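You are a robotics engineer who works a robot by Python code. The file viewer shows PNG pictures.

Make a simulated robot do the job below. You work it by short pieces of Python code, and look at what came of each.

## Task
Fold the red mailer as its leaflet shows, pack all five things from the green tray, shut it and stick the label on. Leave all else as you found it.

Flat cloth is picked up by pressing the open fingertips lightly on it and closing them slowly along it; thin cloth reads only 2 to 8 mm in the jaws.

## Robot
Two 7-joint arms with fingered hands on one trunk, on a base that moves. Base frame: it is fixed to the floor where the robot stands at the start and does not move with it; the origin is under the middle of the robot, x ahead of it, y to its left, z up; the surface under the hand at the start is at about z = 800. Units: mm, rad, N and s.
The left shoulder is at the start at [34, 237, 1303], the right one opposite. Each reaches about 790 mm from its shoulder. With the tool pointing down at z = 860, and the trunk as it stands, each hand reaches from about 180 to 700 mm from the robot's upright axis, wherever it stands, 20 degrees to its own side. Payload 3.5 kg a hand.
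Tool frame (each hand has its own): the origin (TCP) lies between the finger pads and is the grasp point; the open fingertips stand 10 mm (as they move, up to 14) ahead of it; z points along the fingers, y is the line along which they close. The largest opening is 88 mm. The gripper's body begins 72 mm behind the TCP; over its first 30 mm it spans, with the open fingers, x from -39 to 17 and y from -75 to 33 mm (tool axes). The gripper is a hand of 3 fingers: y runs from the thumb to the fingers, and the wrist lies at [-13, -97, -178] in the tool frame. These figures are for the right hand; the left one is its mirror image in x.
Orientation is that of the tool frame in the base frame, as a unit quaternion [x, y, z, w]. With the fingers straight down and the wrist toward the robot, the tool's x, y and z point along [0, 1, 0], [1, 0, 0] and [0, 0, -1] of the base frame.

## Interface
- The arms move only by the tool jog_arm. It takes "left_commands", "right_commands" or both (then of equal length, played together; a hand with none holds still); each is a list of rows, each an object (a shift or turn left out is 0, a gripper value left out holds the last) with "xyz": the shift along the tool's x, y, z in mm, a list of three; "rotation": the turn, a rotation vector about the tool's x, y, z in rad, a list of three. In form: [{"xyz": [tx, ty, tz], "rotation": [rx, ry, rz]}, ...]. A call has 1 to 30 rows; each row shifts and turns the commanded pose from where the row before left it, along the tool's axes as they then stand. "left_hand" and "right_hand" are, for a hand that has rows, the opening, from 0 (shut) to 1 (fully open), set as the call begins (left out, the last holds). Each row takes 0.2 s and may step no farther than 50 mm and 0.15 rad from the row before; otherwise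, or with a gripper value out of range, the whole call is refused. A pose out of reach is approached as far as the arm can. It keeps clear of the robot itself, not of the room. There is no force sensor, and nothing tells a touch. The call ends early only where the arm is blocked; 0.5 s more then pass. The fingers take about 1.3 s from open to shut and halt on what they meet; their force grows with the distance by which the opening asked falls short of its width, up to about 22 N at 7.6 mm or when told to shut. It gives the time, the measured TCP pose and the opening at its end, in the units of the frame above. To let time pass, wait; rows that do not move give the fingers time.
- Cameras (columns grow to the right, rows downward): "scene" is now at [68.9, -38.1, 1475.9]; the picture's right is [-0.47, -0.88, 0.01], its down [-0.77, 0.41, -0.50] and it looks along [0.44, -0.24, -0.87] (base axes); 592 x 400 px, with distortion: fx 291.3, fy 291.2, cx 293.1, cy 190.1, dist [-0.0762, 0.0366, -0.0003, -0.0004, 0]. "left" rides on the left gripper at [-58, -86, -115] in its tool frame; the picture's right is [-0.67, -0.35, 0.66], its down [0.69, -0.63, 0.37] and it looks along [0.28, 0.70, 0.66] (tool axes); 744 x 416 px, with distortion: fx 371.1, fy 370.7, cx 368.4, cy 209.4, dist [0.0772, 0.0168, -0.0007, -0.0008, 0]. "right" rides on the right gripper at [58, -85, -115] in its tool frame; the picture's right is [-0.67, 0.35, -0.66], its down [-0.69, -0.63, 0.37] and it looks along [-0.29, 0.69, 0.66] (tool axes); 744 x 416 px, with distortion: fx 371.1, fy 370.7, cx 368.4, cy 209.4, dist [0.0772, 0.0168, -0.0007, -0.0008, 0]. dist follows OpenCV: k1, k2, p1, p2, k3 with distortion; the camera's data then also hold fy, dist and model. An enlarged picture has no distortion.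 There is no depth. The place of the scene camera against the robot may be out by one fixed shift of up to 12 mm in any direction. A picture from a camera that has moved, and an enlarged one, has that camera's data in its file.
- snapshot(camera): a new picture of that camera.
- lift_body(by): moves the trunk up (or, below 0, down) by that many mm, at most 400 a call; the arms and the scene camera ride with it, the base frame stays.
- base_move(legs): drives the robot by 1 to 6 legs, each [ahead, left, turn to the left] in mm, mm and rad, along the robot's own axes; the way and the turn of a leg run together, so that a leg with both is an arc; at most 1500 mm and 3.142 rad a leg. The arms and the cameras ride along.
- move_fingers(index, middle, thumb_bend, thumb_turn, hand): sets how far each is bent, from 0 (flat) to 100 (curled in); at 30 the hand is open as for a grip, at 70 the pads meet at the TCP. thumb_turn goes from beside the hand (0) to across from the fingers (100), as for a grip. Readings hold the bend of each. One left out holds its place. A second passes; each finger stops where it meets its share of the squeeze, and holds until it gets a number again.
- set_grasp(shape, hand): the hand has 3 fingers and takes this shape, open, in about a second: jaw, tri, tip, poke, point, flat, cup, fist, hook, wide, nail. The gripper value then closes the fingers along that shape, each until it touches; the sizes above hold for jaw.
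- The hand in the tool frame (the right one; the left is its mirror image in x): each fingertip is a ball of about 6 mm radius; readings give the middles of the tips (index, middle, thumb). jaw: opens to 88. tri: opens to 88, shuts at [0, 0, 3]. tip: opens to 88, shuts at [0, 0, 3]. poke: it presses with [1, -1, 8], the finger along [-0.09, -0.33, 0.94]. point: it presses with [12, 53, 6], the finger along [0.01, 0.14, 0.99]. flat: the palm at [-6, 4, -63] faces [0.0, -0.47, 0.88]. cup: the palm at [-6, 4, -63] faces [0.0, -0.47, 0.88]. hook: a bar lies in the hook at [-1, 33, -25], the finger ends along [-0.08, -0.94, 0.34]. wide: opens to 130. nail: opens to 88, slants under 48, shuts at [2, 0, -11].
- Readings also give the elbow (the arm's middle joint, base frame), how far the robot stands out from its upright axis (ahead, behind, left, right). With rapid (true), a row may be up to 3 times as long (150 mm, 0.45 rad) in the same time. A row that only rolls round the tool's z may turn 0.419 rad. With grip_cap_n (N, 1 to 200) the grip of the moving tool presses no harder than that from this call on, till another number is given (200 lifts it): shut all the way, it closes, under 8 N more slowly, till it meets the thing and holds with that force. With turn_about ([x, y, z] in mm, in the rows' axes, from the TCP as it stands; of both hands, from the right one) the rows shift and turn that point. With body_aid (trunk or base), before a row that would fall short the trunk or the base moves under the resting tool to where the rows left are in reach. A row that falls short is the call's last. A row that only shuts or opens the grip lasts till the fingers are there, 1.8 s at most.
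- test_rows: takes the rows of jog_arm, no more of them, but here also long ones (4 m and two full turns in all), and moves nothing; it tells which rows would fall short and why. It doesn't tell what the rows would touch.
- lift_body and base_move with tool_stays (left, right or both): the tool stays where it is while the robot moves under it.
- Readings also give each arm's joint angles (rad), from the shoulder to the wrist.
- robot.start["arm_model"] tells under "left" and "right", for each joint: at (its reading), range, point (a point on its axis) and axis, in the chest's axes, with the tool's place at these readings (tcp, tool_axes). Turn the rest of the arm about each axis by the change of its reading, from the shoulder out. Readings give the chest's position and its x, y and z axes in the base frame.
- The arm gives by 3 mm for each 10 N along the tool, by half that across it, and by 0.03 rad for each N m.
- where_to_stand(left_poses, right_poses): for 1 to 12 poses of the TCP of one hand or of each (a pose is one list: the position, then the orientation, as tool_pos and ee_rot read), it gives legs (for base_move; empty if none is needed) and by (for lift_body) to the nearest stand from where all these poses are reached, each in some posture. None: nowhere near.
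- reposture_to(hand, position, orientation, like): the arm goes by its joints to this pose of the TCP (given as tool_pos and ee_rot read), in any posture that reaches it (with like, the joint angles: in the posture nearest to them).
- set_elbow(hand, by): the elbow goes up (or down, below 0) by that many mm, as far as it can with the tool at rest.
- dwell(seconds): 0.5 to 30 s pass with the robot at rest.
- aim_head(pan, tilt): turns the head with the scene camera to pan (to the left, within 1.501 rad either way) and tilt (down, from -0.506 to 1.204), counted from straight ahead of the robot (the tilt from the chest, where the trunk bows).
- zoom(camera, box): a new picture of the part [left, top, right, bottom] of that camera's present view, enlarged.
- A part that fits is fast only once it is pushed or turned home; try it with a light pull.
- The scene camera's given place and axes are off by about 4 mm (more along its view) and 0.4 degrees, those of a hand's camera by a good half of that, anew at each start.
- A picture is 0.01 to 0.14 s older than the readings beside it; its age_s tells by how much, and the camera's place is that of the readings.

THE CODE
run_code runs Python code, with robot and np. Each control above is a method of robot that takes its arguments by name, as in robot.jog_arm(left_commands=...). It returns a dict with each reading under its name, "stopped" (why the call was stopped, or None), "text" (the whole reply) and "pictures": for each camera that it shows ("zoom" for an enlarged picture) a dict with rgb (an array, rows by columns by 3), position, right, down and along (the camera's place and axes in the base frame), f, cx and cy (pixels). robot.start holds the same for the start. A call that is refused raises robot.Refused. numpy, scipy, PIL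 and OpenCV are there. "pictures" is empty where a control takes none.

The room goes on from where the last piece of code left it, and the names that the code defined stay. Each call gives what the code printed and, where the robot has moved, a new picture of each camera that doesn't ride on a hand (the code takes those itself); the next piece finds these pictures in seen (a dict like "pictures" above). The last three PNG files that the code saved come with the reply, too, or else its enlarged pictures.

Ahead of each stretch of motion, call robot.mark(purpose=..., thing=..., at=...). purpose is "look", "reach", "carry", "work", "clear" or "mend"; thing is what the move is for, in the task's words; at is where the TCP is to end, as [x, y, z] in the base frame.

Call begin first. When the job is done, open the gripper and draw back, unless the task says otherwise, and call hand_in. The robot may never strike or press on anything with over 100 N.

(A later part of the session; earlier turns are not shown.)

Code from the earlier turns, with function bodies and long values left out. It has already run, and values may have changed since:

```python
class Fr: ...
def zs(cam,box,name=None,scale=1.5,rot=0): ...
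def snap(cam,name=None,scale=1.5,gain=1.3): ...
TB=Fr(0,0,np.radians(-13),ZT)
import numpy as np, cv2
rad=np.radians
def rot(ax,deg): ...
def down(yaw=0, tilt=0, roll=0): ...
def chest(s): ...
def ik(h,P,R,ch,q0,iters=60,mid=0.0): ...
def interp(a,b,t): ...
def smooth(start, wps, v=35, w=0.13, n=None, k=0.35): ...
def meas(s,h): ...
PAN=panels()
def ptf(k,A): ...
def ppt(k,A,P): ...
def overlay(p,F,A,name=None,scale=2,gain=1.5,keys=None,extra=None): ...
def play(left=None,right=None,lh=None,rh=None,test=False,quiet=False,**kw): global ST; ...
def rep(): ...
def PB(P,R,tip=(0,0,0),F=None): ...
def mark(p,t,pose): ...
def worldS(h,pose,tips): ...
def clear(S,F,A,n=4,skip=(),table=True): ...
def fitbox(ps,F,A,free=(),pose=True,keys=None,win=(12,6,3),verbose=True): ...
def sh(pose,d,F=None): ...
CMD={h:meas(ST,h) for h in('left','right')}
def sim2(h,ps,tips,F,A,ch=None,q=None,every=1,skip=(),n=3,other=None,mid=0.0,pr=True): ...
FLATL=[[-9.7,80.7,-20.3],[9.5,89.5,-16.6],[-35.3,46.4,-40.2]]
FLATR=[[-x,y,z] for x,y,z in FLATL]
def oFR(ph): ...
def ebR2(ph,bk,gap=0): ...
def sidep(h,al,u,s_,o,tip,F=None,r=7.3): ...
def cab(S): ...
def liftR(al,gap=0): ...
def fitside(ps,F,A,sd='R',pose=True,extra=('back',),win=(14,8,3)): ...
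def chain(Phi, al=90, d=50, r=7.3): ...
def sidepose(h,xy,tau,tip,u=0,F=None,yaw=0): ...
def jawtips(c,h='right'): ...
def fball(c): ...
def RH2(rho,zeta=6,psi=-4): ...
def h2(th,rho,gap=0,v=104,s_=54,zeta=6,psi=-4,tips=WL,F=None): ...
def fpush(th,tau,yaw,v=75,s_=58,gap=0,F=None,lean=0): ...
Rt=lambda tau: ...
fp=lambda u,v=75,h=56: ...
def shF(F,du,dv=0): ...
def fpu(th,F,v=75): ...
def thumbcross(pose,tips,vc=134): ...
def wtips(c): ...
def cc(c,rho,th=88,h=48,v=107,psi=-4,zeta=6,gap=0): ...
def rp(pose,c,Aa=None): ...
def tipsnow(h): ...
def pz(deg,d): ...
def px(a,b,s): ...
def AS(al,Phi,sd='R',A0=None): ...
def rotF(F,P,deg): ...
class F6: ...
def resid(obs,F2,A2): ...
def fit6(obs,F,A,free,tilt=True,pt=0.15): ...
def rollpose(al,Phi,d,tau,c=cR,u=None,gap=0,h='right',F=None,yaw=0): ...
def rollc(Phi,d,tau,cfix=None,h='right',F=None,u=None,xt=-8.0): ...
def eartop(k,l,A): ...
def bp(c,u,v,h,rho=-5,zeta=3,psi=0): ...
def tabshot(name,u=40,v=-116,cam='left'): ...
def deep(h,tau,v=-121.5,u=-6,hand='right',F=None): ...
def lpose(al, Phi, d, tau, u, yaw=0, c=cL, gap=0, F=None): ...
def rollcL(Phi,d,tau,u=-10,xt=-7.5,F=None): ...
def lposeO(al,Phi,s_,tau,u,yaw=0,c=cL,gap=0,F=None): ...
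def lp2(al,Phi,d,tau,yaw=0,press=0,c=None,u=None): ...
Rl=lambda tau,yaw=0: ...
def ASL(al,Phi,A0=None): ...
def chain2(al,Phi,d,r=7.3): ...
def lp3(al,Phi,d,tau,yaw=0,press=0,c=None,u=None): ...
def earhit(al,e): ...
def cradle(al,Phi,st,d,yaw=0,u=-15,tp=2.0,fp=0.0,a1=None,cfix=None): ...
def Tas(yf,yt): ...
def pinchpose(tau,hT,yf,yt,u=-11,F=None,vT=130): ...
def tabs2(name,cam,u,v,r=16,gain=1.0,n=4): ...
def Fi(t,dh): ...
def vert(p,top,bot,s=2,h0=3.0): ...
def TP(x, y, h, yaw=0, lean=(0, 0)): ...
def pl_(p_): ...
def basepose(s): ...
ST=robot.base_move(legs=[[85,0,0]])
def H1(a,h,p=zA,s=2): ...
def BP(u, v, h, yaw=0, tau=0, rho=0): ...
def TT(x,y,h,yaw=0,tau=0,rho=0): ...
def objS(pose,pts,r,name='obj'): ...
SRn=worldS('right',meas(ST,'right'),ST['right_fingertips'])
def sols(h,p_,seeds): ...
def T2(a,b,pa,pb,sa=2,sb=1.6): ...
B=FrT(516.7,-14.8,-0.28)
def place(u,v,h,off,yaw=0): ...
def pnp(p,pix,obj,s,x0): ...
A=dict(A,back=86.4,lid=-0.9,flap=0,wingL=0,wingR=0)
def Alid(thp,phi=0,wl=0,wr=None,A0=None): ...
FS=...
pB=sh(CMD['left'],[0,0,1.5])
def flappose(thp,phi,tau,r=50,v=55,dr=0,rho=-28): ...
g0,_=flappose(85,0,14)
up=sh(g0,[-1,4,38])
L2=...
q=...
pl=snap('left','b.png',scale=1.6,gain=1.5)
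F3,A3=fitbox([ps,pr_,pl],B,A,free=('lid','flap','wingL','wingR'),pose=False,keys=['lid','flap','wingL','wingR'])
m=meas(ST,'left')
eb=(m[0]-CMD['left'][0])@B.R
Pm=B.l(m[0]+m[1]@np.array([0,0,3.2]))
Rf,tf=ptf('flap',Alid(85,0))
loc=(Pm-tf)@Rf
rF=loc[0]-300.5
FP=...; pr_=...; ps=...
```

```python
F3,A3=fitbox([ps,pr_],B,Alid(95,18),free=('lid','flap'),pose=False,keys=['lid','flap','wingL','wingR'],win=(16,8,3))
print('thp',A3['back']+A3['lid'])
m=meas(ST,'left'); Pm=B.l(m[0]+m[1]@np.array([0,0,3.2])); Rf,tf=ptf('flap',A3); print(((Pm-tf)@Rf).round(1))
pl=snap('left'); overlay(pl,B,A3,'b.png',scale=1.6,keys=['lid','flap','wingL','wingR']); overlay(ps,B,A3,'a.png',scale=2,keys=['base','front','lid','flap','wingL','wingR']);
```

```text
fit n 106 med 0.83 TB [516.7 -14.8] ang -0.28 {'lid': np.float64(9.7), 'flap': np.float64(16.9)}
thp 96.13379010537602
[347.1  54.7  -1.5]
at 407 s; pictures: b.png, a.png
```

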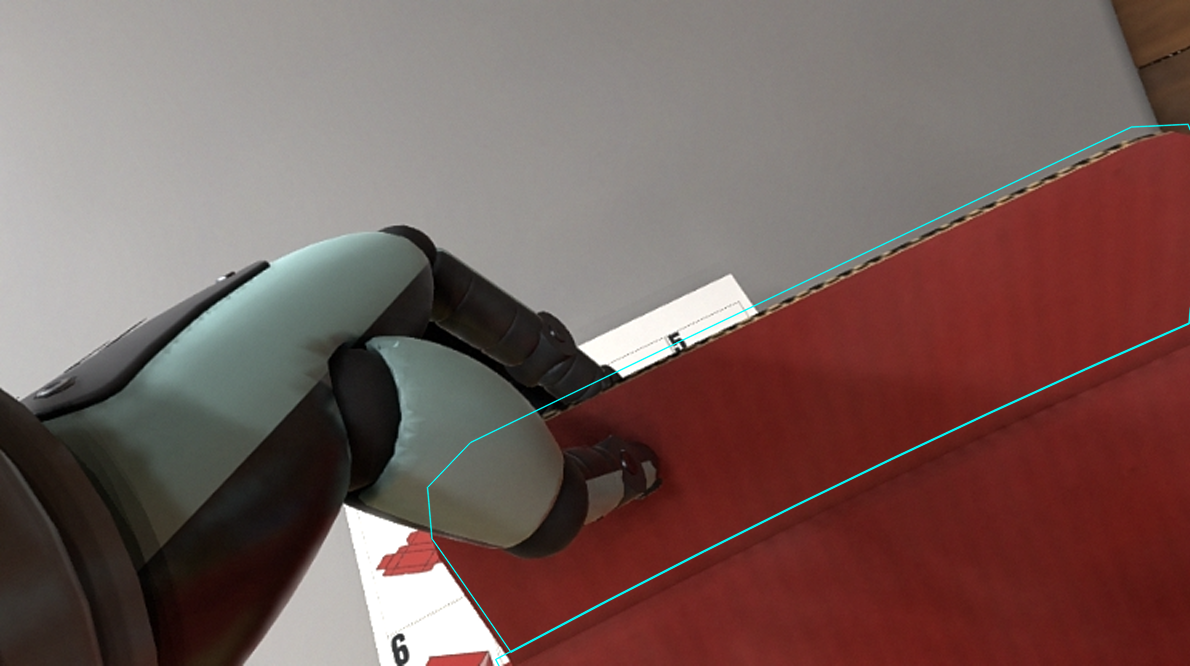

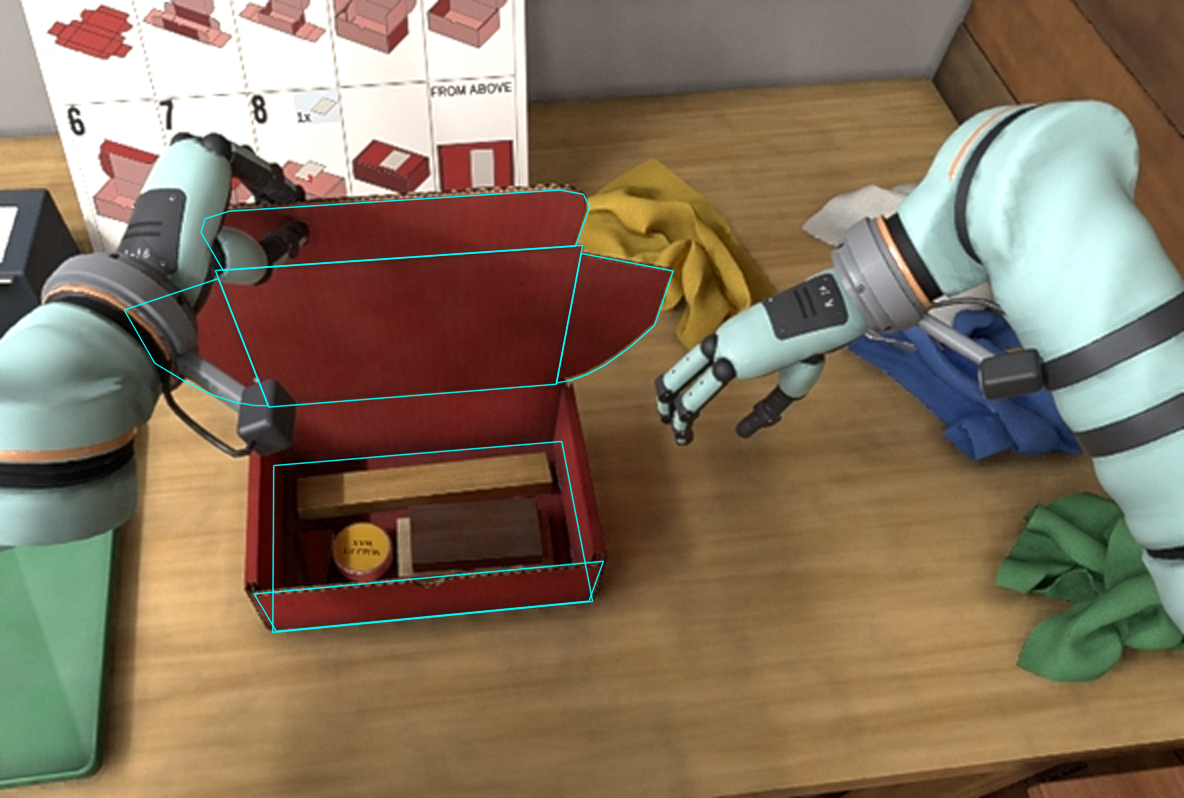

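```python
FS2=[(88,51,49),(86.5,60,56),(85,70,61),(84,80,66)]
FP2=[flappose(*s,r=47.5) for s in FS2]; FP2=[(sh(f[0],[2,0,-1.5]),f[1]) for f in FP2]
play([f[0] for f in FP2],None)
ps=zs('scene',[170,0,490,270],'a.png',scale=2); pr_=snap('right'); overlay(pr_,shF(B,2,0),FP2[-1][1],'c.png',scale=1.5,keys=['lid','flap','wingL','wingR']);
```

```text
left B [ 48.9  56.2 241.6] err [-1.9 -0.3  5. ] rot [ 0.1 -0.4  0.4] w 0.0 bend [69.0, 70.0, 69.0, 100.0]
    tips [[51.0, 48.0, 244.3], [58.2, 63.1, 242.9], [47.1, 54.9, 236.7]] tool [[-6.8, 3.3, 4.6], [9.8, 4.9, 3.9], [-1.0, -5.2, 0.9]] 
    q [0.62, 0.723, -0.998, 2.084, -0.749, -1.004, 2.145] elb [279. 404. 206.]
right B [ -21.9 -197.6  141.3] err [-1.1 -2.7  6.3] rot [ 1.6 -0.5 -0.3] w 32.6 bend [56.0, 56.0, 54.0, 100.0]
    tips [[-26.8, -174.9, 140.8], [-12.5, -175.2, 141.3], [-21.9, -219.4, 136.2]] tool [[4.9, 22.4, 3.4], [-9.4, 22.2, 3.0], [0.0, -22.3, 2.2]] 
    q [0.487, 0.761, -0.18, 1.791, 2.159, -1.887, -0.375] elb [ 249. -430.  211.]
at 408 s; pictures: scene, a.png, c.png
```

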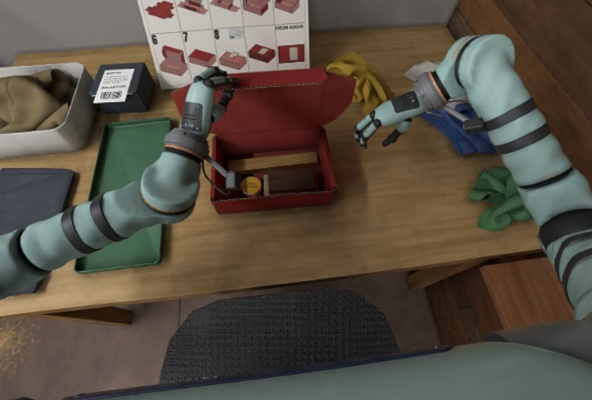

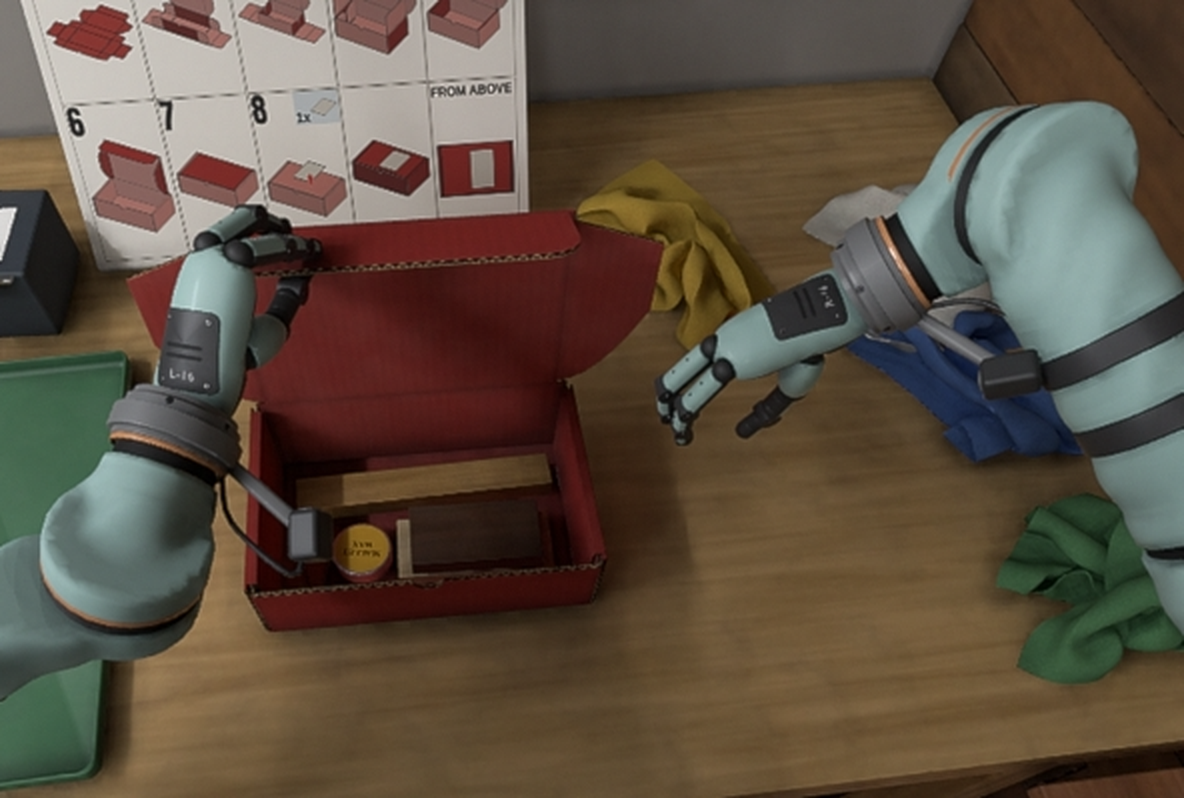

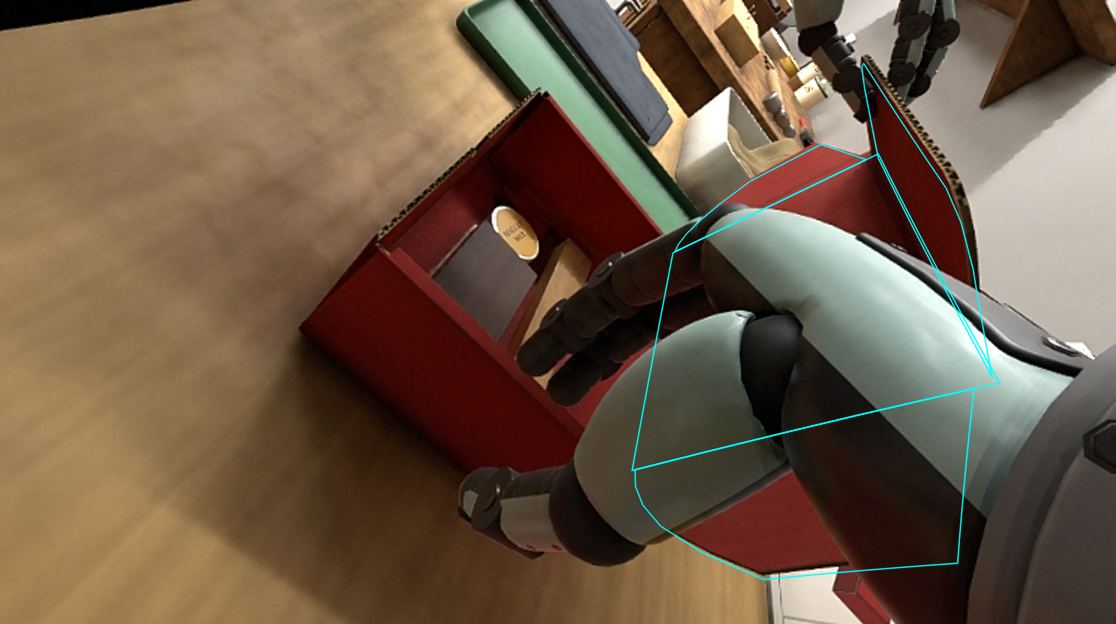

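```python
B=shF(B,2,0)
fT=np.array([0,0.805,0.593]); nT=np.array([0,-0.593,0.805])
def Rflat(h,gam_,p,roll=0):
    sg=1 if h=='right' else -1; g_,p=np.radians([gam_,p])
    f=np.array([np.cos(p)*np.cos(g_),sg*np.cos(p)*np.sin(g_),-np.sin(p)]); n=np.array([-np.sin(g_),sg*np.cos(g_),0])
    n=rot(f,sg*roll)@n
    return np.c_[np.cross(f,n),f,n]@np.c_[np.cross(fT,nT),fT,nT].T
def padT(L,gap=0): return np.array([0,89.5,-16.6])-L*fT+(7+gap)*nT
def wingpose(h,thp,phi,gam_,p=36,s=106,L=48,gap=0,F=None,roll=6,flap=92):
    k='wingR' if h=='right' else 'wingL'; sg=-1 if h=='right' else 1
    Aa=Alid(thp,flap,phi); E=ppt(k,Aa,[[149.9+s,sg*176.4,-1.1*min(phi/45,1)]])[0]
    return PB(E,Rflat(h,gam_,p,roll),padT(L,gap),F)
print((Rflat('right',0,0,10)@nT).round(2))
r0=CMD['right']
preR=wingpose('right',86,0,45,L=48,gap=12); preR0=wingpose('right',86,0,45,L=-25,gap=22)
Rp=smooth(r0,[interp(r0,preR0,0.55),preR0,preR],v=28,w=0.14); print(len(Rp))
FS3=[(82,94,73),(80.5,107,78),(79.5,117,80),(79,121,80),(81,110,78),(84,98,74),(86,91,72)]
FP3=[flappose(*s,r=47.5) for s in FS3]; FP3=[(sh(f[0],[1,0,-3.5]),f[1]) for f in FP3]
Lp=[f[0] for f in FP3]; Lp=Lp+[Lp[-1]]*(len(Rp)-len(Lp)); AA=[f[1] for f in FP3]+[FP3[-1][1]]*(len(Rp)-7)
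qL,SL=sim2('left',Lp,jawtips(14,'left'),B,AA,pr=False)
qR,SR=sim2('right',Rp,FLATR,B,AA,every=1,n=2,other=SL)
WS=[(86,6,45),(86,14,42),(86,24,37),(86,36,31),(86,48,24),(86,60,17),(86,72,10),(86,83,4),(86,92,-2)]
Rw=[wingpose('right',*w) for w in WS]; AW=[dict(Alid(w[0],91),wingR=w[1]) for w in WS]
qR2,SR=sim2('right',Rw,FLATR,B,AW,every=1,n=3,other=SL[-1],q=qR)
play(Lp,Rp+Rw,test=True)
```

```text
[0.   0.98 0.17]
19
0 [ 0.51  0.77 -0.2   1.75  2.16 -1.88 -0.32] e0/0 elb [ 255. -427.  216.] wr [ 511. -329.  302.] [('flap:middle2', 66), ('flap:middle1', 69)] ('indexT', 'cam', 165)
1 [ 0.52  0.78 -0.21  1.72  2.19 -1.85 -0.22] e0/0 elb [ 257. -430.  220.] wr [ 516. -336.  303.] [('flap:middle2', 49), ('flap:middleT', 50)] ('middleT', 'indexT', 162)
2 [ 0.53  0.8  -0.21  1.7   2.21 -1.82 -0.13] e0/0 elb [ 259. -433.  224.] wr [ 520. -343.  304.] [('flap:middleT', 35), ('flap:middle2', 36)] ('middleT', 'indexT', 160)
3 [ 0.53  0.81 -0.21  1.68  2.23 -1.78 -0.03] e0/0 elb [ 259. -436.  228.] wr [ 522. -349.  304.] [('flap:middleT', 25), ('flap:middle2', 30)] ('middleT', 'indexT', 161)
4 [ 0.53  0.83 -0.21  1.66  2.25 -1.74  0.06] e0/0 elb [ 258. -439.  231.] wr [ 524. -356.  304.] [('flap:middleT', 27), ('flap:indexT', 28)] ('middleT', 'indexT', 165)
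5 [ 0.53  0.84 -0.21  1.65  2.26 -1.7   0.16] e0/0 elb [ 257. -442.  234.] wr [ 524. -362.  304.] [('flap:indexT', 28), ('flap:index2', 31)] ('indexT', 'indexT', 171)
6 [ 0.53  0.86 -0.21  1.65  2.27 -1.66  0.26] e0/0 elb [ 255. -446.  236.] wr [ 523. -368.  303.] [('wingR:middleT', 18), ('wingR:middle2', 20)] ('indexT', 'indexT', 177)
7 [ 0.52  0.88 -0.21  1.65  2.27 -1.62  0.36] e0/0 elb [ 252. -450.  239.] wr [ 521. -373.  304.] [('wingR:middleT', 9), ('wingR:middle2', 12)] ('indexT', 'indexT', 183)
8 [ 0.51  0.89 -0.21  1.66  2.27 -1.57  0.46] e0/0 elb [ 248. -454.  242.] wr [ 518. -378.  304.] [('wingR:middleT', 2), ('wingR:middle2', 5)] ('indexT', 'indexT', 191)
9 [ 0.5   0.92 -0.21  1.67  2.27 -1.52  0.57] e0/0 elb [ 244. -459.  245.] wr [ 514. -382.  305.] [('wingR:middleT', -4), ('wingR:middle2', 0)] ('indexT', 'indexT', 200)
10 [ 0.48  0.94 -0.22  1.68  2.26 -1.46  0.68] e0/0 elb [ 239. -464.  248.] wr [ 510. -385.  306.] [('wingR:middleT', -6), ('wingR:middle2', -1)] ('indexT', 'indexT', 209)
11 [ 0.47  0.96 -0.22  1.7   2.25 -1.4   0.8 ] e0/0 elb [ 234. -469.  252.] wr [ 504. -387.  308.] [('wingR:middleT', -1), ('wingR:middle2', 5)] ('indexT', 'indexT', 218)
12 [ 0.45  0.99 -0.22  1.73  2.23 -1.35  0.92] e0/0 elb [ 229. -474.  257.] wr [ 498. -389.  310.] [('wingR:middleT', 7), ('wingR:indexT', 8)] ('indexT', 'indexT', 226)
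13 [ 0.44  1.02 -0.23  1.76  2.21 -1.29  1.05] e0/0 elb [ 224. -480.  262.] wr [ 492. -389.  313.] [('wingR:indexT', 13), ('wingR:middleT', 15)] ('indexT', 'indexT', 235)
14 [ 0.43  1.05 -0.24  1.79  2.18 -1.23  1.18] e0/0 elb [ 221. -485.  268.] wr [ 487. -387.  316.] [('wingR:indexT', 18), ('wingR:middleT', 21)] ('indexT', 'indexT', 242)
15 [ 0.44  1.07 -0.27  1.81  2.14 -1.16  1.33] e0/0 elb [ 220. -488.  273.] wr [ 483. -381.  317.] [('wingR:indexT', 20), ('wingR:middleT', 23)] ('indexT', 'indexT', 246)
16 [ 0.48  1.03 -0.33  1.79  2.06 -1.12  1.4 ] e0/0 elb [ 232. -478.  266.] wr [ 493. -363.  305.] [('wingR:indexT', 16), ('wingR:middle2', 16)] ('indexT', 'indexT', 237)
17 [ 0.52  0.96 -0.38  1.74  2.   -1.1   1.4 ] e0/0 elb [ 247. -464.  255.] wr [ 506. -345.  290.] [('wingR:middle2', 12), ('wingR:index1', 17)] ('indexT', 'indexT', 227)
18 [ 0.54  0.93 -0.4   1.72  1.97 -1.09  1.4 ] e0/0 elb [ 253. -457.  250.] wr [ 512. -337.  283.] [('wingR:middle2', 10), ('wingR:thumb2', 11)] ('thumbT', 'indexT', 222)
0 [ 0.51  0.95 -0.41  1.79  1.93 -1.06  1.44] e0/0 elb [ 245. -461.  249.] wr [ 497. -328.  284.] [('wingR:middle2', -1), ('wingR:index1', 1), ('wingR:middle1', 2)] ('thumbT', 'indexT', 209)
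1 [ 0.48  0.97 -0.41  1.87  1.83 -1.    1.54] e0/0 elb [ 236. -466.  249.] wr [ 482. -321.  285.] [('wingR:middle2', -1), ('wingR:index1', 2), ('wingR:middle1', 2)] ('thumbT', 'indexT', 207)
2 [ 0.44  0.99 -0.42  1.97  1.65 -0.92  1.72] e0/0 elb [ 227. -471.  250.] wr [ 460. -307.  285.] [('wingR:middle2', -1), ('wingR:index1', 2), ('wingR:middle1', 2)] ('thumbT', 'indexT', 203)
3 [ 0.42  0.98 -0.44  2.07  1.4  -0.89  1.98] e0/0 elb [ 220. -471.  246.] wr [ 437. -287.  286.] [('wingR:middle2', -1), ('wingR:middle1', 2), ('wingR:index1', 2)] ('thumb2', 'indexT', 196)
4 [ 0.39  0.93 -0.45  2.17  1.14 -0.97  2.29] e0/0 elb [ 217. -462.  230.] wr [ 415. -262.  287.] [('wingR:middle2', -1), ('wingR:middle1', 2), ('wingR:index1', 3)] ('thumb2', 'indexT', 188)
5 [ 0.38  0.83 -0.46  2.24  0.93 -1.13  2.53] e0/0 elb [ 217. -442.  207.] wr [ 397. -232.  287.] [('wingR:middle2', -1), ('wingR:middle1', 2), ('wingR:index1', 3)] ('thumb2', 'indexT', 177)
6 [ 0.38  0.71 -0.49  2.28  0.78 -1.31  2.73] e0/0 elb [ 221. -413.  183.] wr [ 384. -201.  288.] [('wingR:middle2', -1), ('wingR:middle1', 2), ('wingR:index1', 3)] ('thumb2', 'indexT', 164)
7 [ 0.39  0.59 -0.53  2.29  0.66 -1.47  2.86] e0/0 elb [ 227. -383.  164.] wr [ 376. -172.  288.] [('wingR:middle2', -1), ('wingR:indexT', 1), ('wingR:middleT', 2)] ('thumb1', 'indexT', 150)
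8 [ 0.41  0.48 -0.57  2.27  0.56 -1.61  2.97] e0/0 elb [ 231. -352.  150.] wr [ 373. -144.  288.] [('wingR:middle2', -2), ('wingR:indexT', -1), ('wingR:middleT', 0)] ('flange', 'cam', 131)
every row is in reach
left fingertips at the last pose, as now bent (base frame): [[556.0, -94.0, 1026.0], [567.0, -82.0, 1025.0], [554.0, -88.0, 1018.0]]
right fingertips at the last pose, as now bent (base frame): [[521.0, -206.0, 996.0], [514.0, -202.0, 985.0], [498.0, -172.0, 1016.0]]
at 408 s; pictures: scene
```

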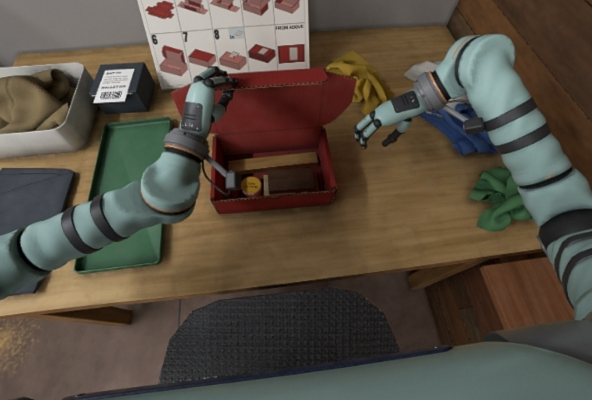

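```python
def tipsmooth(start,wps,tip,**kw):
    f=lambda p_:(p_[0]+p_[1]@tip,p_[1]); return [(p_[0]-p_[1]@tip,p_[1]) for p_ in smooth(f(start),[f(w) for w in wps],**kw)]
tipM=np.array([0,89.5,-16.6])
def squeezepose(h,thp,p,s=88,d=22,inw=0,gam_=-2,roll=6,F=None):
    k='wingR' if h=='right' else 'wingL'; sg=-1 if h=='right' else 1
    E=ppt(k,Alid(thp,62,90),[[149.9+s,sg*(112.1+d),-1.1+inw]])[0]
    return PB(E,Rflat(h,gam_,p,roll),padT(0),F)
for p0,p1 in((36,15),(24,8),(14,5)):
    print('pitch',p0,p1)
    for h in('right','left'):
        TT_=FLATR if h=='right' else FLATL
        q=qR if h=='right' else np.array([0.54,0.93,-0.4,1.72,1.3,-1.1,1.0])
        Rw=[wingpose(h,*w,p=p0) for w in WS]
        Lw=[squeezepose(h,th,p0+(p1-p0)*(th-86)/52) for th in(90,102,114,126,138)]
        for i,p_ in enumerate(Rw+Lw):
            q,e,r,pts=ik(h,p_[0],p_[1],chest(ST),q,mid=0.05)
            if i in(0,8,11,13): print('  ',h,i,q.round(2),round(e),round(r),'elb',TB.l(pts[3]).round(0),'wr',TB.l(pts[5]).round(0),clear(worldS(h,p_,TT_),B,Alid(138,62,90),3) if i==13 else '')
```

```text
pitch 36 15
   right 0 [ 0.52  0.96 -0.43  1.79  1.94 -1.04  1.44] 0 0 elb [ 246. -463.  253.] wr [ 497. -328.  284.] 
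   right 8 [ 0.19 -0.03 -0.28  2.26  0.46 -1.63  2.39] 0 0 elb [ 164. -218.  105.] wr [ 373. -144.  288.] 
   right 11 [-0.12 -0.02 -0.4   2.33  0.18 -1.13  2.13] 0 0 elb [  70. -220.  101.] wr [ 313. -144.  234.] 
   right 13 [-0.33  0.   -0.44  2.22 -0.04 -0.58  1.93] 0 0 elb [   6. -224.  115.] wr [ 277. -143.  165.] [('flap:thumb1', -9), ('flap:thumb2', -9), ('flap:palm', -5)]
   left 0 [ 0.55  0.86 -0.43  1.81  1.81 -1.08  1.55] 0 0 elb [260. 448. 234.] wr [500. 298. 284.] 
   left 8 [ 0.2  -0.12 -0.35  2.21  0.35 -1.61  2.38] 0 0 elb [165. 195. 108.] wr [374. 116. 288.] 
   left 11 [-0.09 -0.07 -0.49  2.28  0.06 -1.13  2.17] 0 0 elb [ 77. 208. 102.] wr [314. 116. 234.] 
   left 13 [-0.31 -0.05 -0.52  2.18 -0.19 -0.59  2.02] 0 0 elb [ 13. 213. 113.] wr [279. 116. 165.] [('flap:thumb1', -9), ('flap:thumb2', -9), ('flap:palm', -5)]
pitch 24 8
   right 0 [ 0.38  0.82 -0.28  1.77  1.99 -0.99  1.16] 0 0 elb [ 219. -443.  210.] wr [ 485. -340.  247.] 
   right 8 [ 0.05 -0.05 -0.31  2.24  0.25 -1.2   2.13] 0 0 elb [ 120. -212.  100.] wr [ 355. -143.  251.] 
   right 11 [-0.21 -0.02 -0.41  2.26  0.04 -0.75  1.97] 0 0 elb [  40. -221.  106.] wr [ 302. -143.  196.] 
   right 13 [-0.37 -0.02 -0.42  2.14 -0.06 -0.3   1.77] 0 0 elb [  -4. -217.  119.] wr [ 273. -143.  136.] [('flap:thumb1', -9), ('flap:thumb2', -6), ('wingR:middle1', -4)]
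   left 0 [ 0.42  0.77 -0.34  1.79  1.87 -0.95  1.24] 0 0 elb [233. 436. 202.] wr [488. 311. 247.] 
   left 8 [ 0.06 -0.12 -0.39  2.19  0.13 -1.19  2.16] 0 0 elb [124. 197. 102.] wr [356. 115. 251.] 
   left 11 [-0.19 -0.07 -0.49  2.21 -0.1  -0.75  2.04] 0 0 elb [ 47. 210. 105.] wr [303. 116. 196.] 
   left 13 [-0.36 -0.09 -0.49  2.09 -0.24 -0.3   1.86] 0 0 elb [  1. 201. 119.] wr [274. 116. 136.] [('flap:thumb1', -9), ('flap:thumb2', -6), ('wingL:middle1', -4)]
pitch 14 5
   right 0 [ 0.3   0.68 -0.16  1.71  2.09 -1.01  0.91] 0 0 elb [ 202. -415.  176.] wr [ 478. -346.  213.] 
   right 8 [-0.06 -0.09 -0.31  2.19  0.15 -0.84  1.9 ] 0 0 elb [  90. -201.  101.] wr [ 346. -143.  217.] 
   right 11 [-0.27 -0.04 -0.39  2.19  0.01 -0.5   1.81] 0 0 elb [  26. -213.  110.] wr [ 298. -143.  169.] 
   right 13 [-0.38 -0.03 -0.41  2.09 -0.01 -0.19  1.63] 0 0 elb [  -6. -213.  120.] wr [ 272. -143.  123.] [('flap:thumb1', -4), ('wingR:middle1', -4), ('wingR:middle2', -3)]
   left 0 [ 0.34  0.66 -0.25  1.74  1.99 -0.92  0.95] 0 0 elb [214. 414. 174.] wr [482. 317. 213.] 
   left 8 [-0.04 -0.15 -0.39  2.14  0.02 -0.83  1.95] 0 0 elb [ 94. 188. 103.] wr [348. 115. 217.] 
   left 11 [-0.25 -0.1  -0.47  2.14 -0.15 -0.5   1.89] 0 0 elb [ 31. 200. 110.] wr [299. 116. 169.] 
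   left 13 [-0.38 -0.11 -0.47  2.05 -0.18 -0.18  1.71] 0 0 elb [ -2. 195. 121.] wr [274. 116. 123.] [('flap:thumb1', -4), ('wingL:middle1', -4), ('wingL:middle2', -3)]
at 408 s; pictures: none, as the robot has not moved
```

```python
def Rside(h,psi,p=25):
    s_,c_=np.sin(rad(psi)),np.cos(rad(psi)); sg=1 if h=='right' else -1
    z=np.array([s_,sg*c_,0]); y=np.array([c_,-sg*s_,0]); return np.c_[np.cross(y,z),y,z]@rot([0,1,0],-sg*p)
def wpt(h,thp,phi,d,s,off=0):
    k='wingR' if h=='right' else 'wingL'; sg=-1 if h=='right' else 1
    return ppt(k,Alid(thp,90,phi),[[149.9+s,sg*(112.1+d),-off]])[0]
def wpinch(h,thp,phi,psi,d=48,s=98,p=25,F=None): return PB(wpt(h,thp,phi,d,s),Rside(h,psi,p),[0,0,3.2],F)
def wpush(h,thp,phi,psi,c,d=50,s=98,p=25,F=None,off=7.5): return PB(wpt(h,thp,phi,d,s,off),Rside(h,psi,p),[0,c/2,4.5],F)
h='right'; gR=wpinch(h,86,0,20); preR=(gR[0]-gR[1][:,2]*42,gR[1])
Rp=smooth(r0,[(0.5*(r0[0]+preR[0])+B.R@np.array([-4,-6,4]),interp(r0,preR,0.55)[1]),preR,gR],v=24,w=0.14); print(len(Rp))
Lp=[f[0] for f in FP3]; Lp=Lp+[Lp[-1]]*(len(Rp)-len(Lp)); AA=[f[1] for f in FP3]+[FP3[-1][1]]*(len(Rp)-7)
qL,SL=sim2('left',Lp,jawtips(14,'left'),B,AA,pr=False)
qR,SR=sim2('right',Rp,jawtips(50),B,AA,every=2,n=2,other=SL)
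W1=[(86,3,26),(86,12,33),(86,26,40),(86,42,47),(86,58,53),(86,72,57)]
Rw=[wpinch(h,*w) for w in W1]; qR2,SR=sim2(h,Rw,jawtips(14),B,[dict(Alid(w[0],91),wingR=w[1]) for w in W1],every=2,n=2,other=SL[-1],q=qR,skip=('indexT','middleT','thumbT'))
W2=[(86,75,57),(86,92,57),(86,110,56),(86,126,55),(86,140,54)]
Rw2=[wpush(h,*w,60) for w in W2]; qR3,SR=sim2(h,Rw2,jawtips(60),B,[dict(Alid(w[0],91),wingR=w[1]) for w in W2],every=1,n=3,other=SL[-1],q=qR2,skip=('indexT','middleT'))
play(Lp,Rp+Rw+Rw2,test=True)
```

```text
18
0 [ 0.49  0.75 -0.18  1.76  2.15 -1.87 -0.35] e0/0 elb [ 251. -425.  211.] wr [ 508. -332.  299.] [('outR:middleT', 67), ('topR:middleT', 67)] ('index2', 'cam', 208)
2 [ 0.45  0.74 -0.11  1.72  2.15 -1.76 -0.25] e0/0 elb [ 242. -424.  204.] wr [ 507. -355.  289.] [('topR:middleT', 76), ('outR:middleT', 76)] ('index2', 'cam', 217)
4 [ 0.41  0.71 -0.05  1.7   2.12 -1.64 -0.13] e0/0 elb [ 230. -423.  195.] wr [ 501. -372.  278.] [('wingR:middle2', 59), ('wingR:middle1', 61)] ('index2', 'indexT', 219)
6 [ 0.35  0.69  0.    1.72  2.06 -1.51  0.  ] e0/0 elb [ 217. -420.  186.] wr [ 490. -383.  268.] [('wingR:middle2', 39), ('wingR:middle1', 44)] ('index2', 'indexT', 225)
8 [ 0.3   0.65  0.04  1.75  1.96 -1.36  0.16] e0/0 elb [ 203. -415.  176.] wr [ 477. -386.  259.] [('wingR:middle2', 33), ('wingR:middleT', 35)] ('indexT', 'indexT', 227)
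10 [ 0.26  0.62  0.06  1.8   1.82 -1.21  0.37] e0/0 elb [ 192. -408.  166.] wr [ 464. -381.  252.] [('wingR:middleT', 25), ('wingR:index2', 26)] ('indexT', 'indexT', 230)
12 [ 0.24  0.58  0.06  1.85  1.62 -1.09  0.64] e0/0 elb [ 184. -400.  158.] wr [ 454. -368.  250.] [('wingR:indexT', 14), ('wingR:middleT', 18)] ('indexT', 'indexT', 234)
14 [ 0.23  0.52  0.06  1.91  1.36 -1.03  0.99] e0/0 elb [ 181. -384.  148.] wr [ 447. -347.  251.] [('wingR:indexT', 11), ('wingR:middleT', 17)] ('thumbT', 'indexT', 228)
16 [ 0.26  0.4   0.02  1.91  1.12 -1.02  1.2 ] e0/0 elb [ 190. -351.  133.] wr [ 453. -309.  241.] [('wingR:index2', 12), ('wingR:indexT', 13)] ('thumbT', 'indexT', 202)
17 [ 0.26  0.38  0.01  1.89  1.09 -1.01  1.2 ] e0/0 elb [ 193. -344.  131.] wr [ 456. -301.  237.] [('wingR:thumbT', 15), ('wingR:middle2', 15)] ('thumbT', 'indexT', 195)
0 [ 0.23  0.3   0.02  1.96  0.91 -1.04  1.31] e0/0 elb [ 182. -322.  121.] wr [ 442. -284.  237.] [('wingR:middle2', -1), ('wingR:index2', -1)] ('thumbT', 'indexT', 204)
2 [ 0.13  0.06  0.01  2.12  0.49 -1.11  1.49] e0/0 elb [ 149. -253.  102.] wr [ 402. -237.  238.] [('wingR:index2', 0), ('wingR:middle2', 1)] ('thumbT', 'indexT', 195)
4 [ 0.03 -0.22 -0.09  2.2   0.03 -1.08  1.58] e0/0 elb [ 117. -169.  107.] wr [ 372. -176.  240.] [('wingR:thumb2', 1), ('wingR:index2', 2)] ('wrist', 'cam', 158)
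5 [-0.   -0.31 -0.14  2.2  -0.14 -1.04  1.62] e0/0 elb [ 108. -141.  115.] wr [ 366. -152.  240.] [('wingR:thumb2', -1), ('wingR:index2', 3)] ('wrist', 'cam', 136)
0 [-0.08 -0.36 -0.23  2.23 -0.23 -1.02  1.63] e0/0 elb [  87. -127.  120.] wr [ 348. -133.  241.] [('wingR:index2', 1), ('wingR:middle2', 4), ('wingR:index1', 19)] ('wrist', 'cam', 122)
1 [-0.1  -0.37 -0.28  2.22 -0.3  -1.01  1.66] e0/0 elb [  82. -121.  123.] wr [ 344. -118.  241.] [('wingR:index2', 2), ('wingR:middle2', 7), ('wingR:index1', 24)] ('wrist', 'cam', 110)
2 [-0.1  -0.37 -0.32  2.2  -0.33 -1.01  1.69] e0/0 elb [  83. -120.  123.] wr [ 345. -106.  241.] [('wingR:index2', 3), ('wingR:middle2', 8), ('wingR:index1', 29)] ('wrist', 'cam', 99)
3 [-0.08 -0.37 -0.34  2.17 -0.35 -1.01  1.71] e0/0 elb [  88. -120.  123.] wr [349. -97. 241.] [('wingR:index2', 4), ('wingR:middle2', 9), ('flap:index1', 23)] ('wrist', 'cam', 90)
4 [-0.05 -0.37 -0.34  2.13 -0.35 -1.01  1.72] e0/0 elb [  95. -120.  123.] wr [356. -90. 240.] [('wingR:index2', 3), ('wingR:middle2', 9), ('flap:index1', 19)] ('wrist', 'cam', 82)
every row is in reach
left fingertips at the last pose, as now bent (base frame): [[556.0, -94.0, 1026.0], [567.0, -82.0, 1025.0], [554.0, -88.0, 1018.0]]
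right fingertips at the last pose, as now bent (base frame): [[529.0, -216.0, 986.0], [524.0, -218.0, 973.0], [509.0, -176.0, 983.0]]
at 408 s; pictures: scene
```

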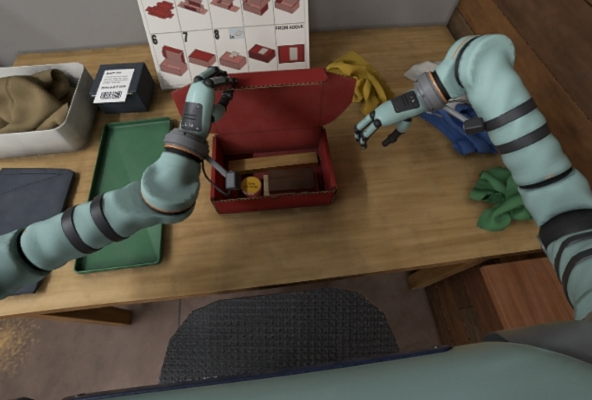

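```python
import inspect
p1=zs('scene',[170,0,490,270],'a.png',1.2)
pl=snap('left','b.png',1.3); pr_=snap('right','c.png',1.3)
print(A)
for nm,P in (('Lp',Lp),('Rp',Rp),('Rw',Rw),('Rw2',Rw2)):
    print(nm); 
    for p in P: print('  ',B.l(p[0]).round(1), (Fr(0,0,0,0).l(p[1][:,2]) if False else p[1][:,2]).round(2))
print(B.l(CMD['left'][0]),B.l(CMD['right'][0]))
rep()
```

```text
{'back': 86.4, 'lid': -0.9, 'flap': 0, 'earBL': 90, 'earBR': 90, 'front': 87, 'earFL': 90, 'earFR': 90, 'outR': 90, 'topR': 90, 'inR': 90, 'outL': 90, 'topL': 92, 'inL': 88, 'wingL': 0, 'wingR': 0}
Lp
   [ 53.1  56.5 223.8] [ 0.71 -0.65 -0.26]
   [ 57.3  56.5 213.5] [ 0.73 -0.66 -0.18]
   [ 61.4  56.5 205.6] [ 0.74 -0.66 -0.15]
   [ 63.6  56.5 202.6] [ 0.74 -0.66 -0.15]
   [ 56.4  56.5 210.8] [ 0.73 -0.66 -0.18]
   [ 47.8  56.5 219.5] [ 0.72 -0.65 -0.24]
   [ 42.7  56.5 224.2] [ 0.71 -0.65 -0.27]
   [ 42.7  56.5 224.2] [ 0.71 -0.65 -0.27]
   [ 42.7  56.5 224.2] [ 0.71 -0.65 -0.27]
   [ 42.7  56.5 224.2] [ 0.71 -0.65 -0.27]
   [ 42.7  56.5 224.2] [ 0.71 -0.65 -0.27]
   [ 42.7  56.5 224.2] [ 0.71 -0.65 -0.27]
   [ 42.7  56.5 224.2] [ 0.71 -0.65 -0.27]
   [ 42.7  56.5 224.2] [ 0.71 -0.65 -0.27]
   [ 42.7  56.5 224.2] [ 0.71 -0.65 -0.27]
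   [ 42.7  56.5 224.2] [ 0.71 -0.65 -0.27]
   [ 42.7  56.5 224.2] [ 0.71 -0.65 -0.27]
   [ 42.7  56.5 224.2] [ 0.71 -0.65 -0.27]
Rp
   [ -19.8 -195.4  137.2] [ 0.01  0.14 -0.99]
   [ -14.6 -196.4  140.9] [-0.01  0.22 -0.98]
   [  -9.5 -197.3  144.6] [-0.02  0.29 -0.96]
   [  -4.3 -198.2  148.3] [-0.02  0.36 -0.93]
   [   0.8 -199.1  152. ] [-0.01  0.43 -0.9 ]
   [   6.  -200.   155.7] [ 0.    0.5  -0.87]
   [  11.3 -200.8  159.4] [ 0.03  0.56 -0.83]
   [  16.9 -201.4  163. ] [ 0.06  0.61 -0.79]
   [  22.9 -201.7  166.6] [ 0.1   0.66 -0.74]
   [  29.4 -201.8  170.1] [ 0.14  0.7  -0.7 ]
   [  36.3 -201.5  173.6] [ 0.19  0.74 -0.65]
   [  43.6 -201.   177. ] [ 0.25  0.76 -0.6 ]
   [  51.  -200.4  180.4] [ 0.3   0.77 -0.55]
   [  58.5 -199.7  183.7] [ 0.36  0.78 -0.51]
   [  66.4 -197.8  186.5] [ 0.43  0.77 -0.47]
   [  76.2 -190.8  186.7] [ 0.49  0.76 -0.43]
   [  84.  -171.5  177.5] [ 0.5   0.76 -0.42]
   [  87.1 -162.8  173.2] [ 0.5   0.76 -0.42]
Rw
   [  84.3 -162.6  173.4] [ 0.57  0.7  -0.42]
   [  76.6 -161.5  173.9] [ 0.66  0.63 -0.42]
   [  65.2 -157.5  174.7] [ 0.73  0.54 -0.42]
   [  53.9 -149.7  175.4] [ 0.79  0.45 -0.42]
   [  45.2 -139.3  176. ] [ 0.83  0.36 -0.42]
   [  40.1 -128.5  176.4] [ 0.85  0.31 -0.42]
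Rw2
   [  22.1 -109.3  177. ] [ 0.85  0.31 -0.42]
   [ 18.2 -94.9 177.2] [ 0.85  0.31 -0.42]
   [ 18.5 -79.4 177.2] [ 0.85  0.32 -0.42]
   [ 22.8 -66.5 176.9] [ 0.84  0.34 -0.42]
   [ 29.4 -56.7 176.4] [ 0.84  0.35 -0.42]
[ 48.773  56.502 236.588] [ -22.863 -194.899  135.   ]
left B [ 46.9  56.2 241.6] err [-1.9 -0.3  5. ] rot [ 0.1 -0.4  0.4] w 0.0 bend [69.0, 70.0, 69.0, 100.0]
    tips [[49.0, 48.0, 244.3], [56.2, 63.1, 242.9], [45.1, 54.9, 236.7]] tool [[-6.8, 3.3, 4.6], [9.8, 4.9, 3.9], [-1.0, -5.2, 0.9]] 
    q [0.62, 0.723, -0.998, 2.084, -0.749, -1.004, 2.145] elb [279. 404. 206.]
right B [ -23.9 -197.6  141.3] err [-1.1 -2.7  6.3] rot [ 1.6 -0.5 -0.3] w 32.6 bend [56.0, 56.0, 54.0, 100.0]
    tips [[-28.8, -174.9, 140.8], [-14.5, -175.2, 141.3], [-23.9, -219.4, 136.2]] tool [[4.9, 22.4, 3.4], [-9.4, 22.2, 3.0], [0.0, -22.3, 2.2]] 
    q [0.487, 0.761, -0.18, 1.791, 2.159, -1.887, -0.375] elb [ 249. -430.  211.]
at 408 s; pictures: a.png, b.png, c.png
```

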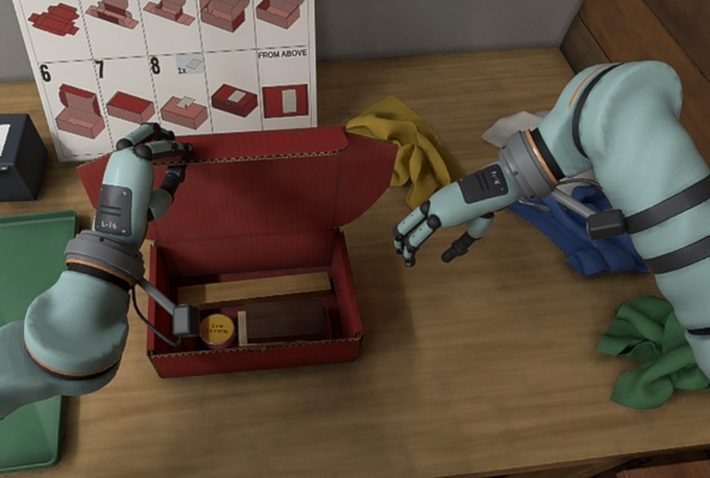

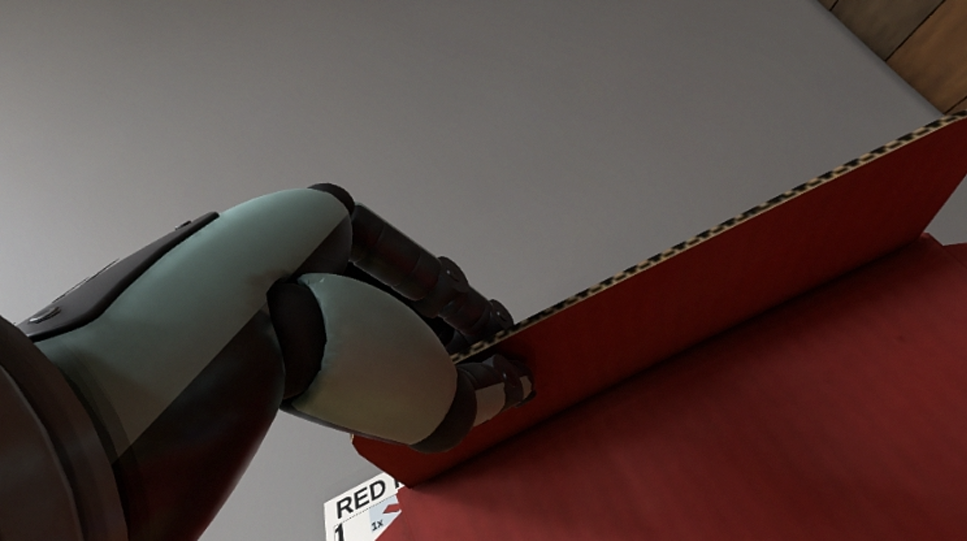

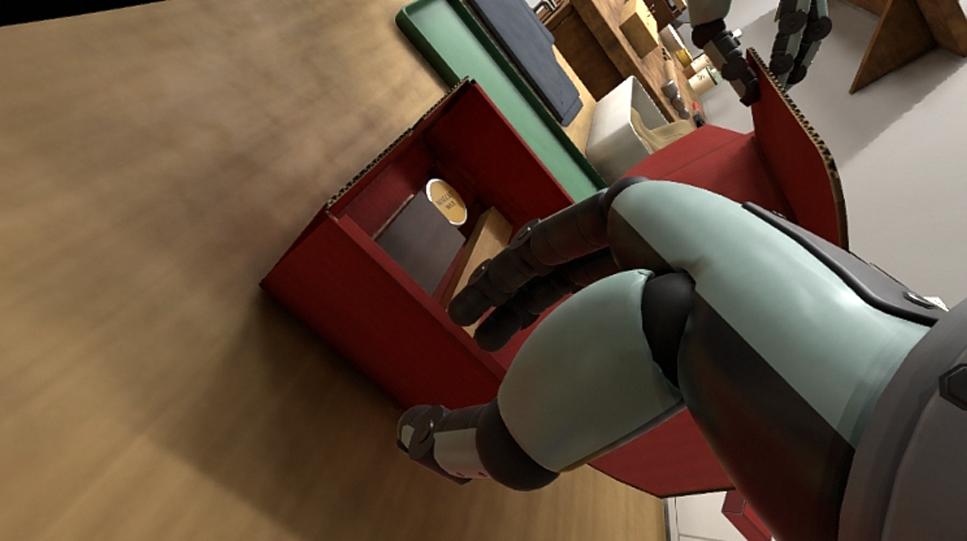

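```python
bR=np.array([0,0,0.])
mark('work','tuck flap of the red mailer (crease), right hand to the lid wing',Lp[-1])
play(Lp[:16],Rp[:16],rh=(50-13)/87)
p1=zs('scene',[170,0,490,270],None,1.2); pr_=snap('right'); pl=snap('left')
Ac=Alid(86,91)
B1,A1=fitbox([p1,pr_,pl],B,Ac,free=('lid','flap','wingR','wingL'))
overlay(p1,B1,A1,'a.png',scale=1.3); overlay(pr_,B1,A1,'b.png',scale=1.3)
```

```text
left B [ 41.   55.9 228.3] err [-1.7 -0.6  4.1] rot [ 0.1 -0.9  0.3] w 0.0 bend [70.0, 69.0, 69.0, 100.0]
    tips [[43.4, 49.5, 231.5], [49.8, 62.1, 231.7], [40.1, 55.8, 222.3]] tool [[-5.1, 3.8, 4.2], [8.9, 5.8, 3.7], [0.3, -6.0, 0.9]] 
    q [0.565, 0.689, -1.018, 2.002, -1.037, -0.983, 2.29] elb [266. 394. 193.]
right B [  75.6 -195.7  193.6] err [-0.6 -4.9  6.9] rot [ 1.8 -0.4 -0.5] w 37.1 bend [53.0, 53.0, 52.0, 100.0]
    tips [[100.1, -199.7, 197.0], [99.3, -204.9, 183.9], [52.5, -185.8, 192.0]] tool [[4.8, 24.4, 2.8], [-9.2, 25.4, 3.3], [-0.8, -25.1, 1.9]] 
    q [0.227, 0.464, 0.061, 1.95, 1.206, -1.025, 1.203] elb [ 181. -374.  140.]
fit n 331 med 0.63 TB [517.2 -15.3] ang -0.76 {'lid': np.float64(-1.9), 'flap': np.float64(102.9), 'wingR': np.float64(-5.8), 'wingL': np.float64(2.4)}
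at 412 s; pictures: scene, a.png, b.png
```

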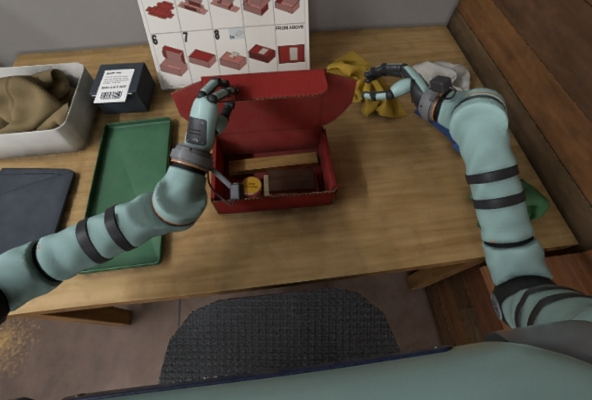

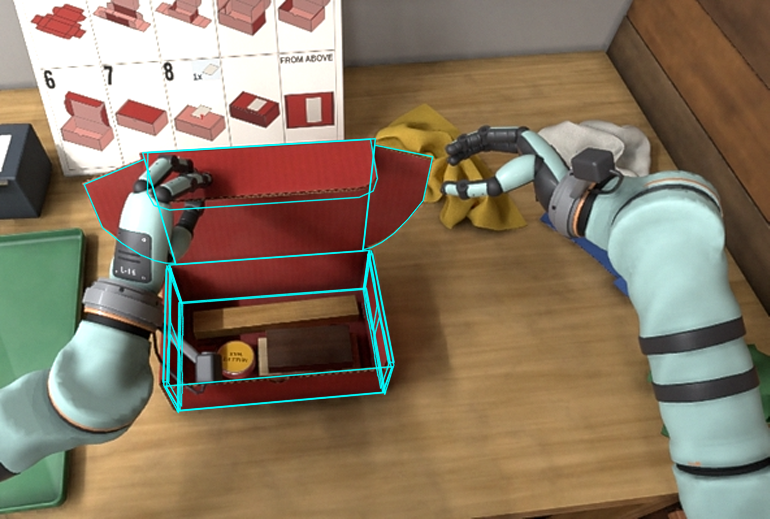

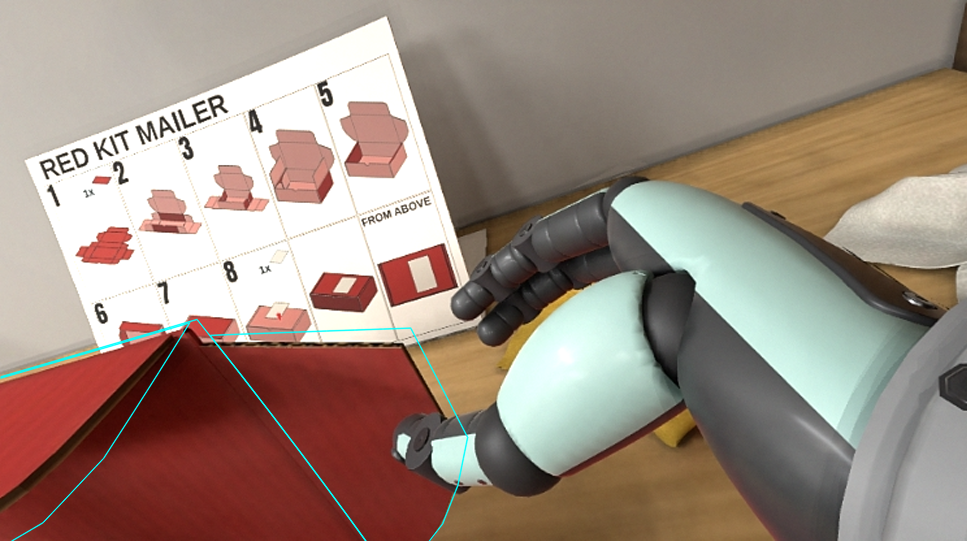

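```python
B2,A2=fitbox([pr_],B1,A1,free=('lid','flap','wingR'),win=(8,4,2))
overlay(pr_,B2,A2,'b.png',scale=1.3)
print(B2.o-B.o)
for F_,A_ in ((B,Alid(86,91)),(B1,A1),(B2,A2)):
    print(B.l(F_.w(ppt('wingR',A_,[[149.9+98,-(112.1+48),0],[149.9+98,-112.1,0],[149.9+121,-112.1-64,0]]))).round(1).tolist())
print(PAN['wingR'].round(1), PAN['flap'].round(1))
```

```text
fit n 20 med 0.19 TB [531.1  -5.5] ang -6.86 {'lid': np.float64(1.3), 'flap': np.float64(126.9), 'wingR': np.float64(-8.8)}
[14.18   6.318  0.   ]
[[88.1, -160.1, 171.8], [88.1, -112.1, 171.8], [89.7, -176.1, 194.8]]
[[92.6, -161.2, 171.2], [88.1, -113.4, 171.6], [96.2, -177.1, 193.9]]
[[85.9, -159.7, 171.7], [84.1, -111.7, 172.0], [87.5, -175.8, 194.6]]
[[ 151.8 -112.1    0. ]
 [ 153.8 -122.6    0. ]
 [ 159.8 -134.7    0. ]
 [ 170.8 -147.7    0. ]
 [ 191.  -162.8    0. ]
 [ 215.1 -176.4    0. ]
 [ 271.3 -176.4    0. ]
 [ 293.5 -112.1    0. ]] [[ 300.5 -107.5    0. ]
 [ 347.7 -107.5    0. ]
 [ 361.8 -101.5    0. ]
 [ 367.8  -87.4    0. ]
 [ 367.8   87.4    0. ]
 [ 361.8  101.5    0. ]
 [ 347.7  107.5    0. ]
 [ 300.5  107.5    0. ]]
at 412 s; pictures: b.png
```

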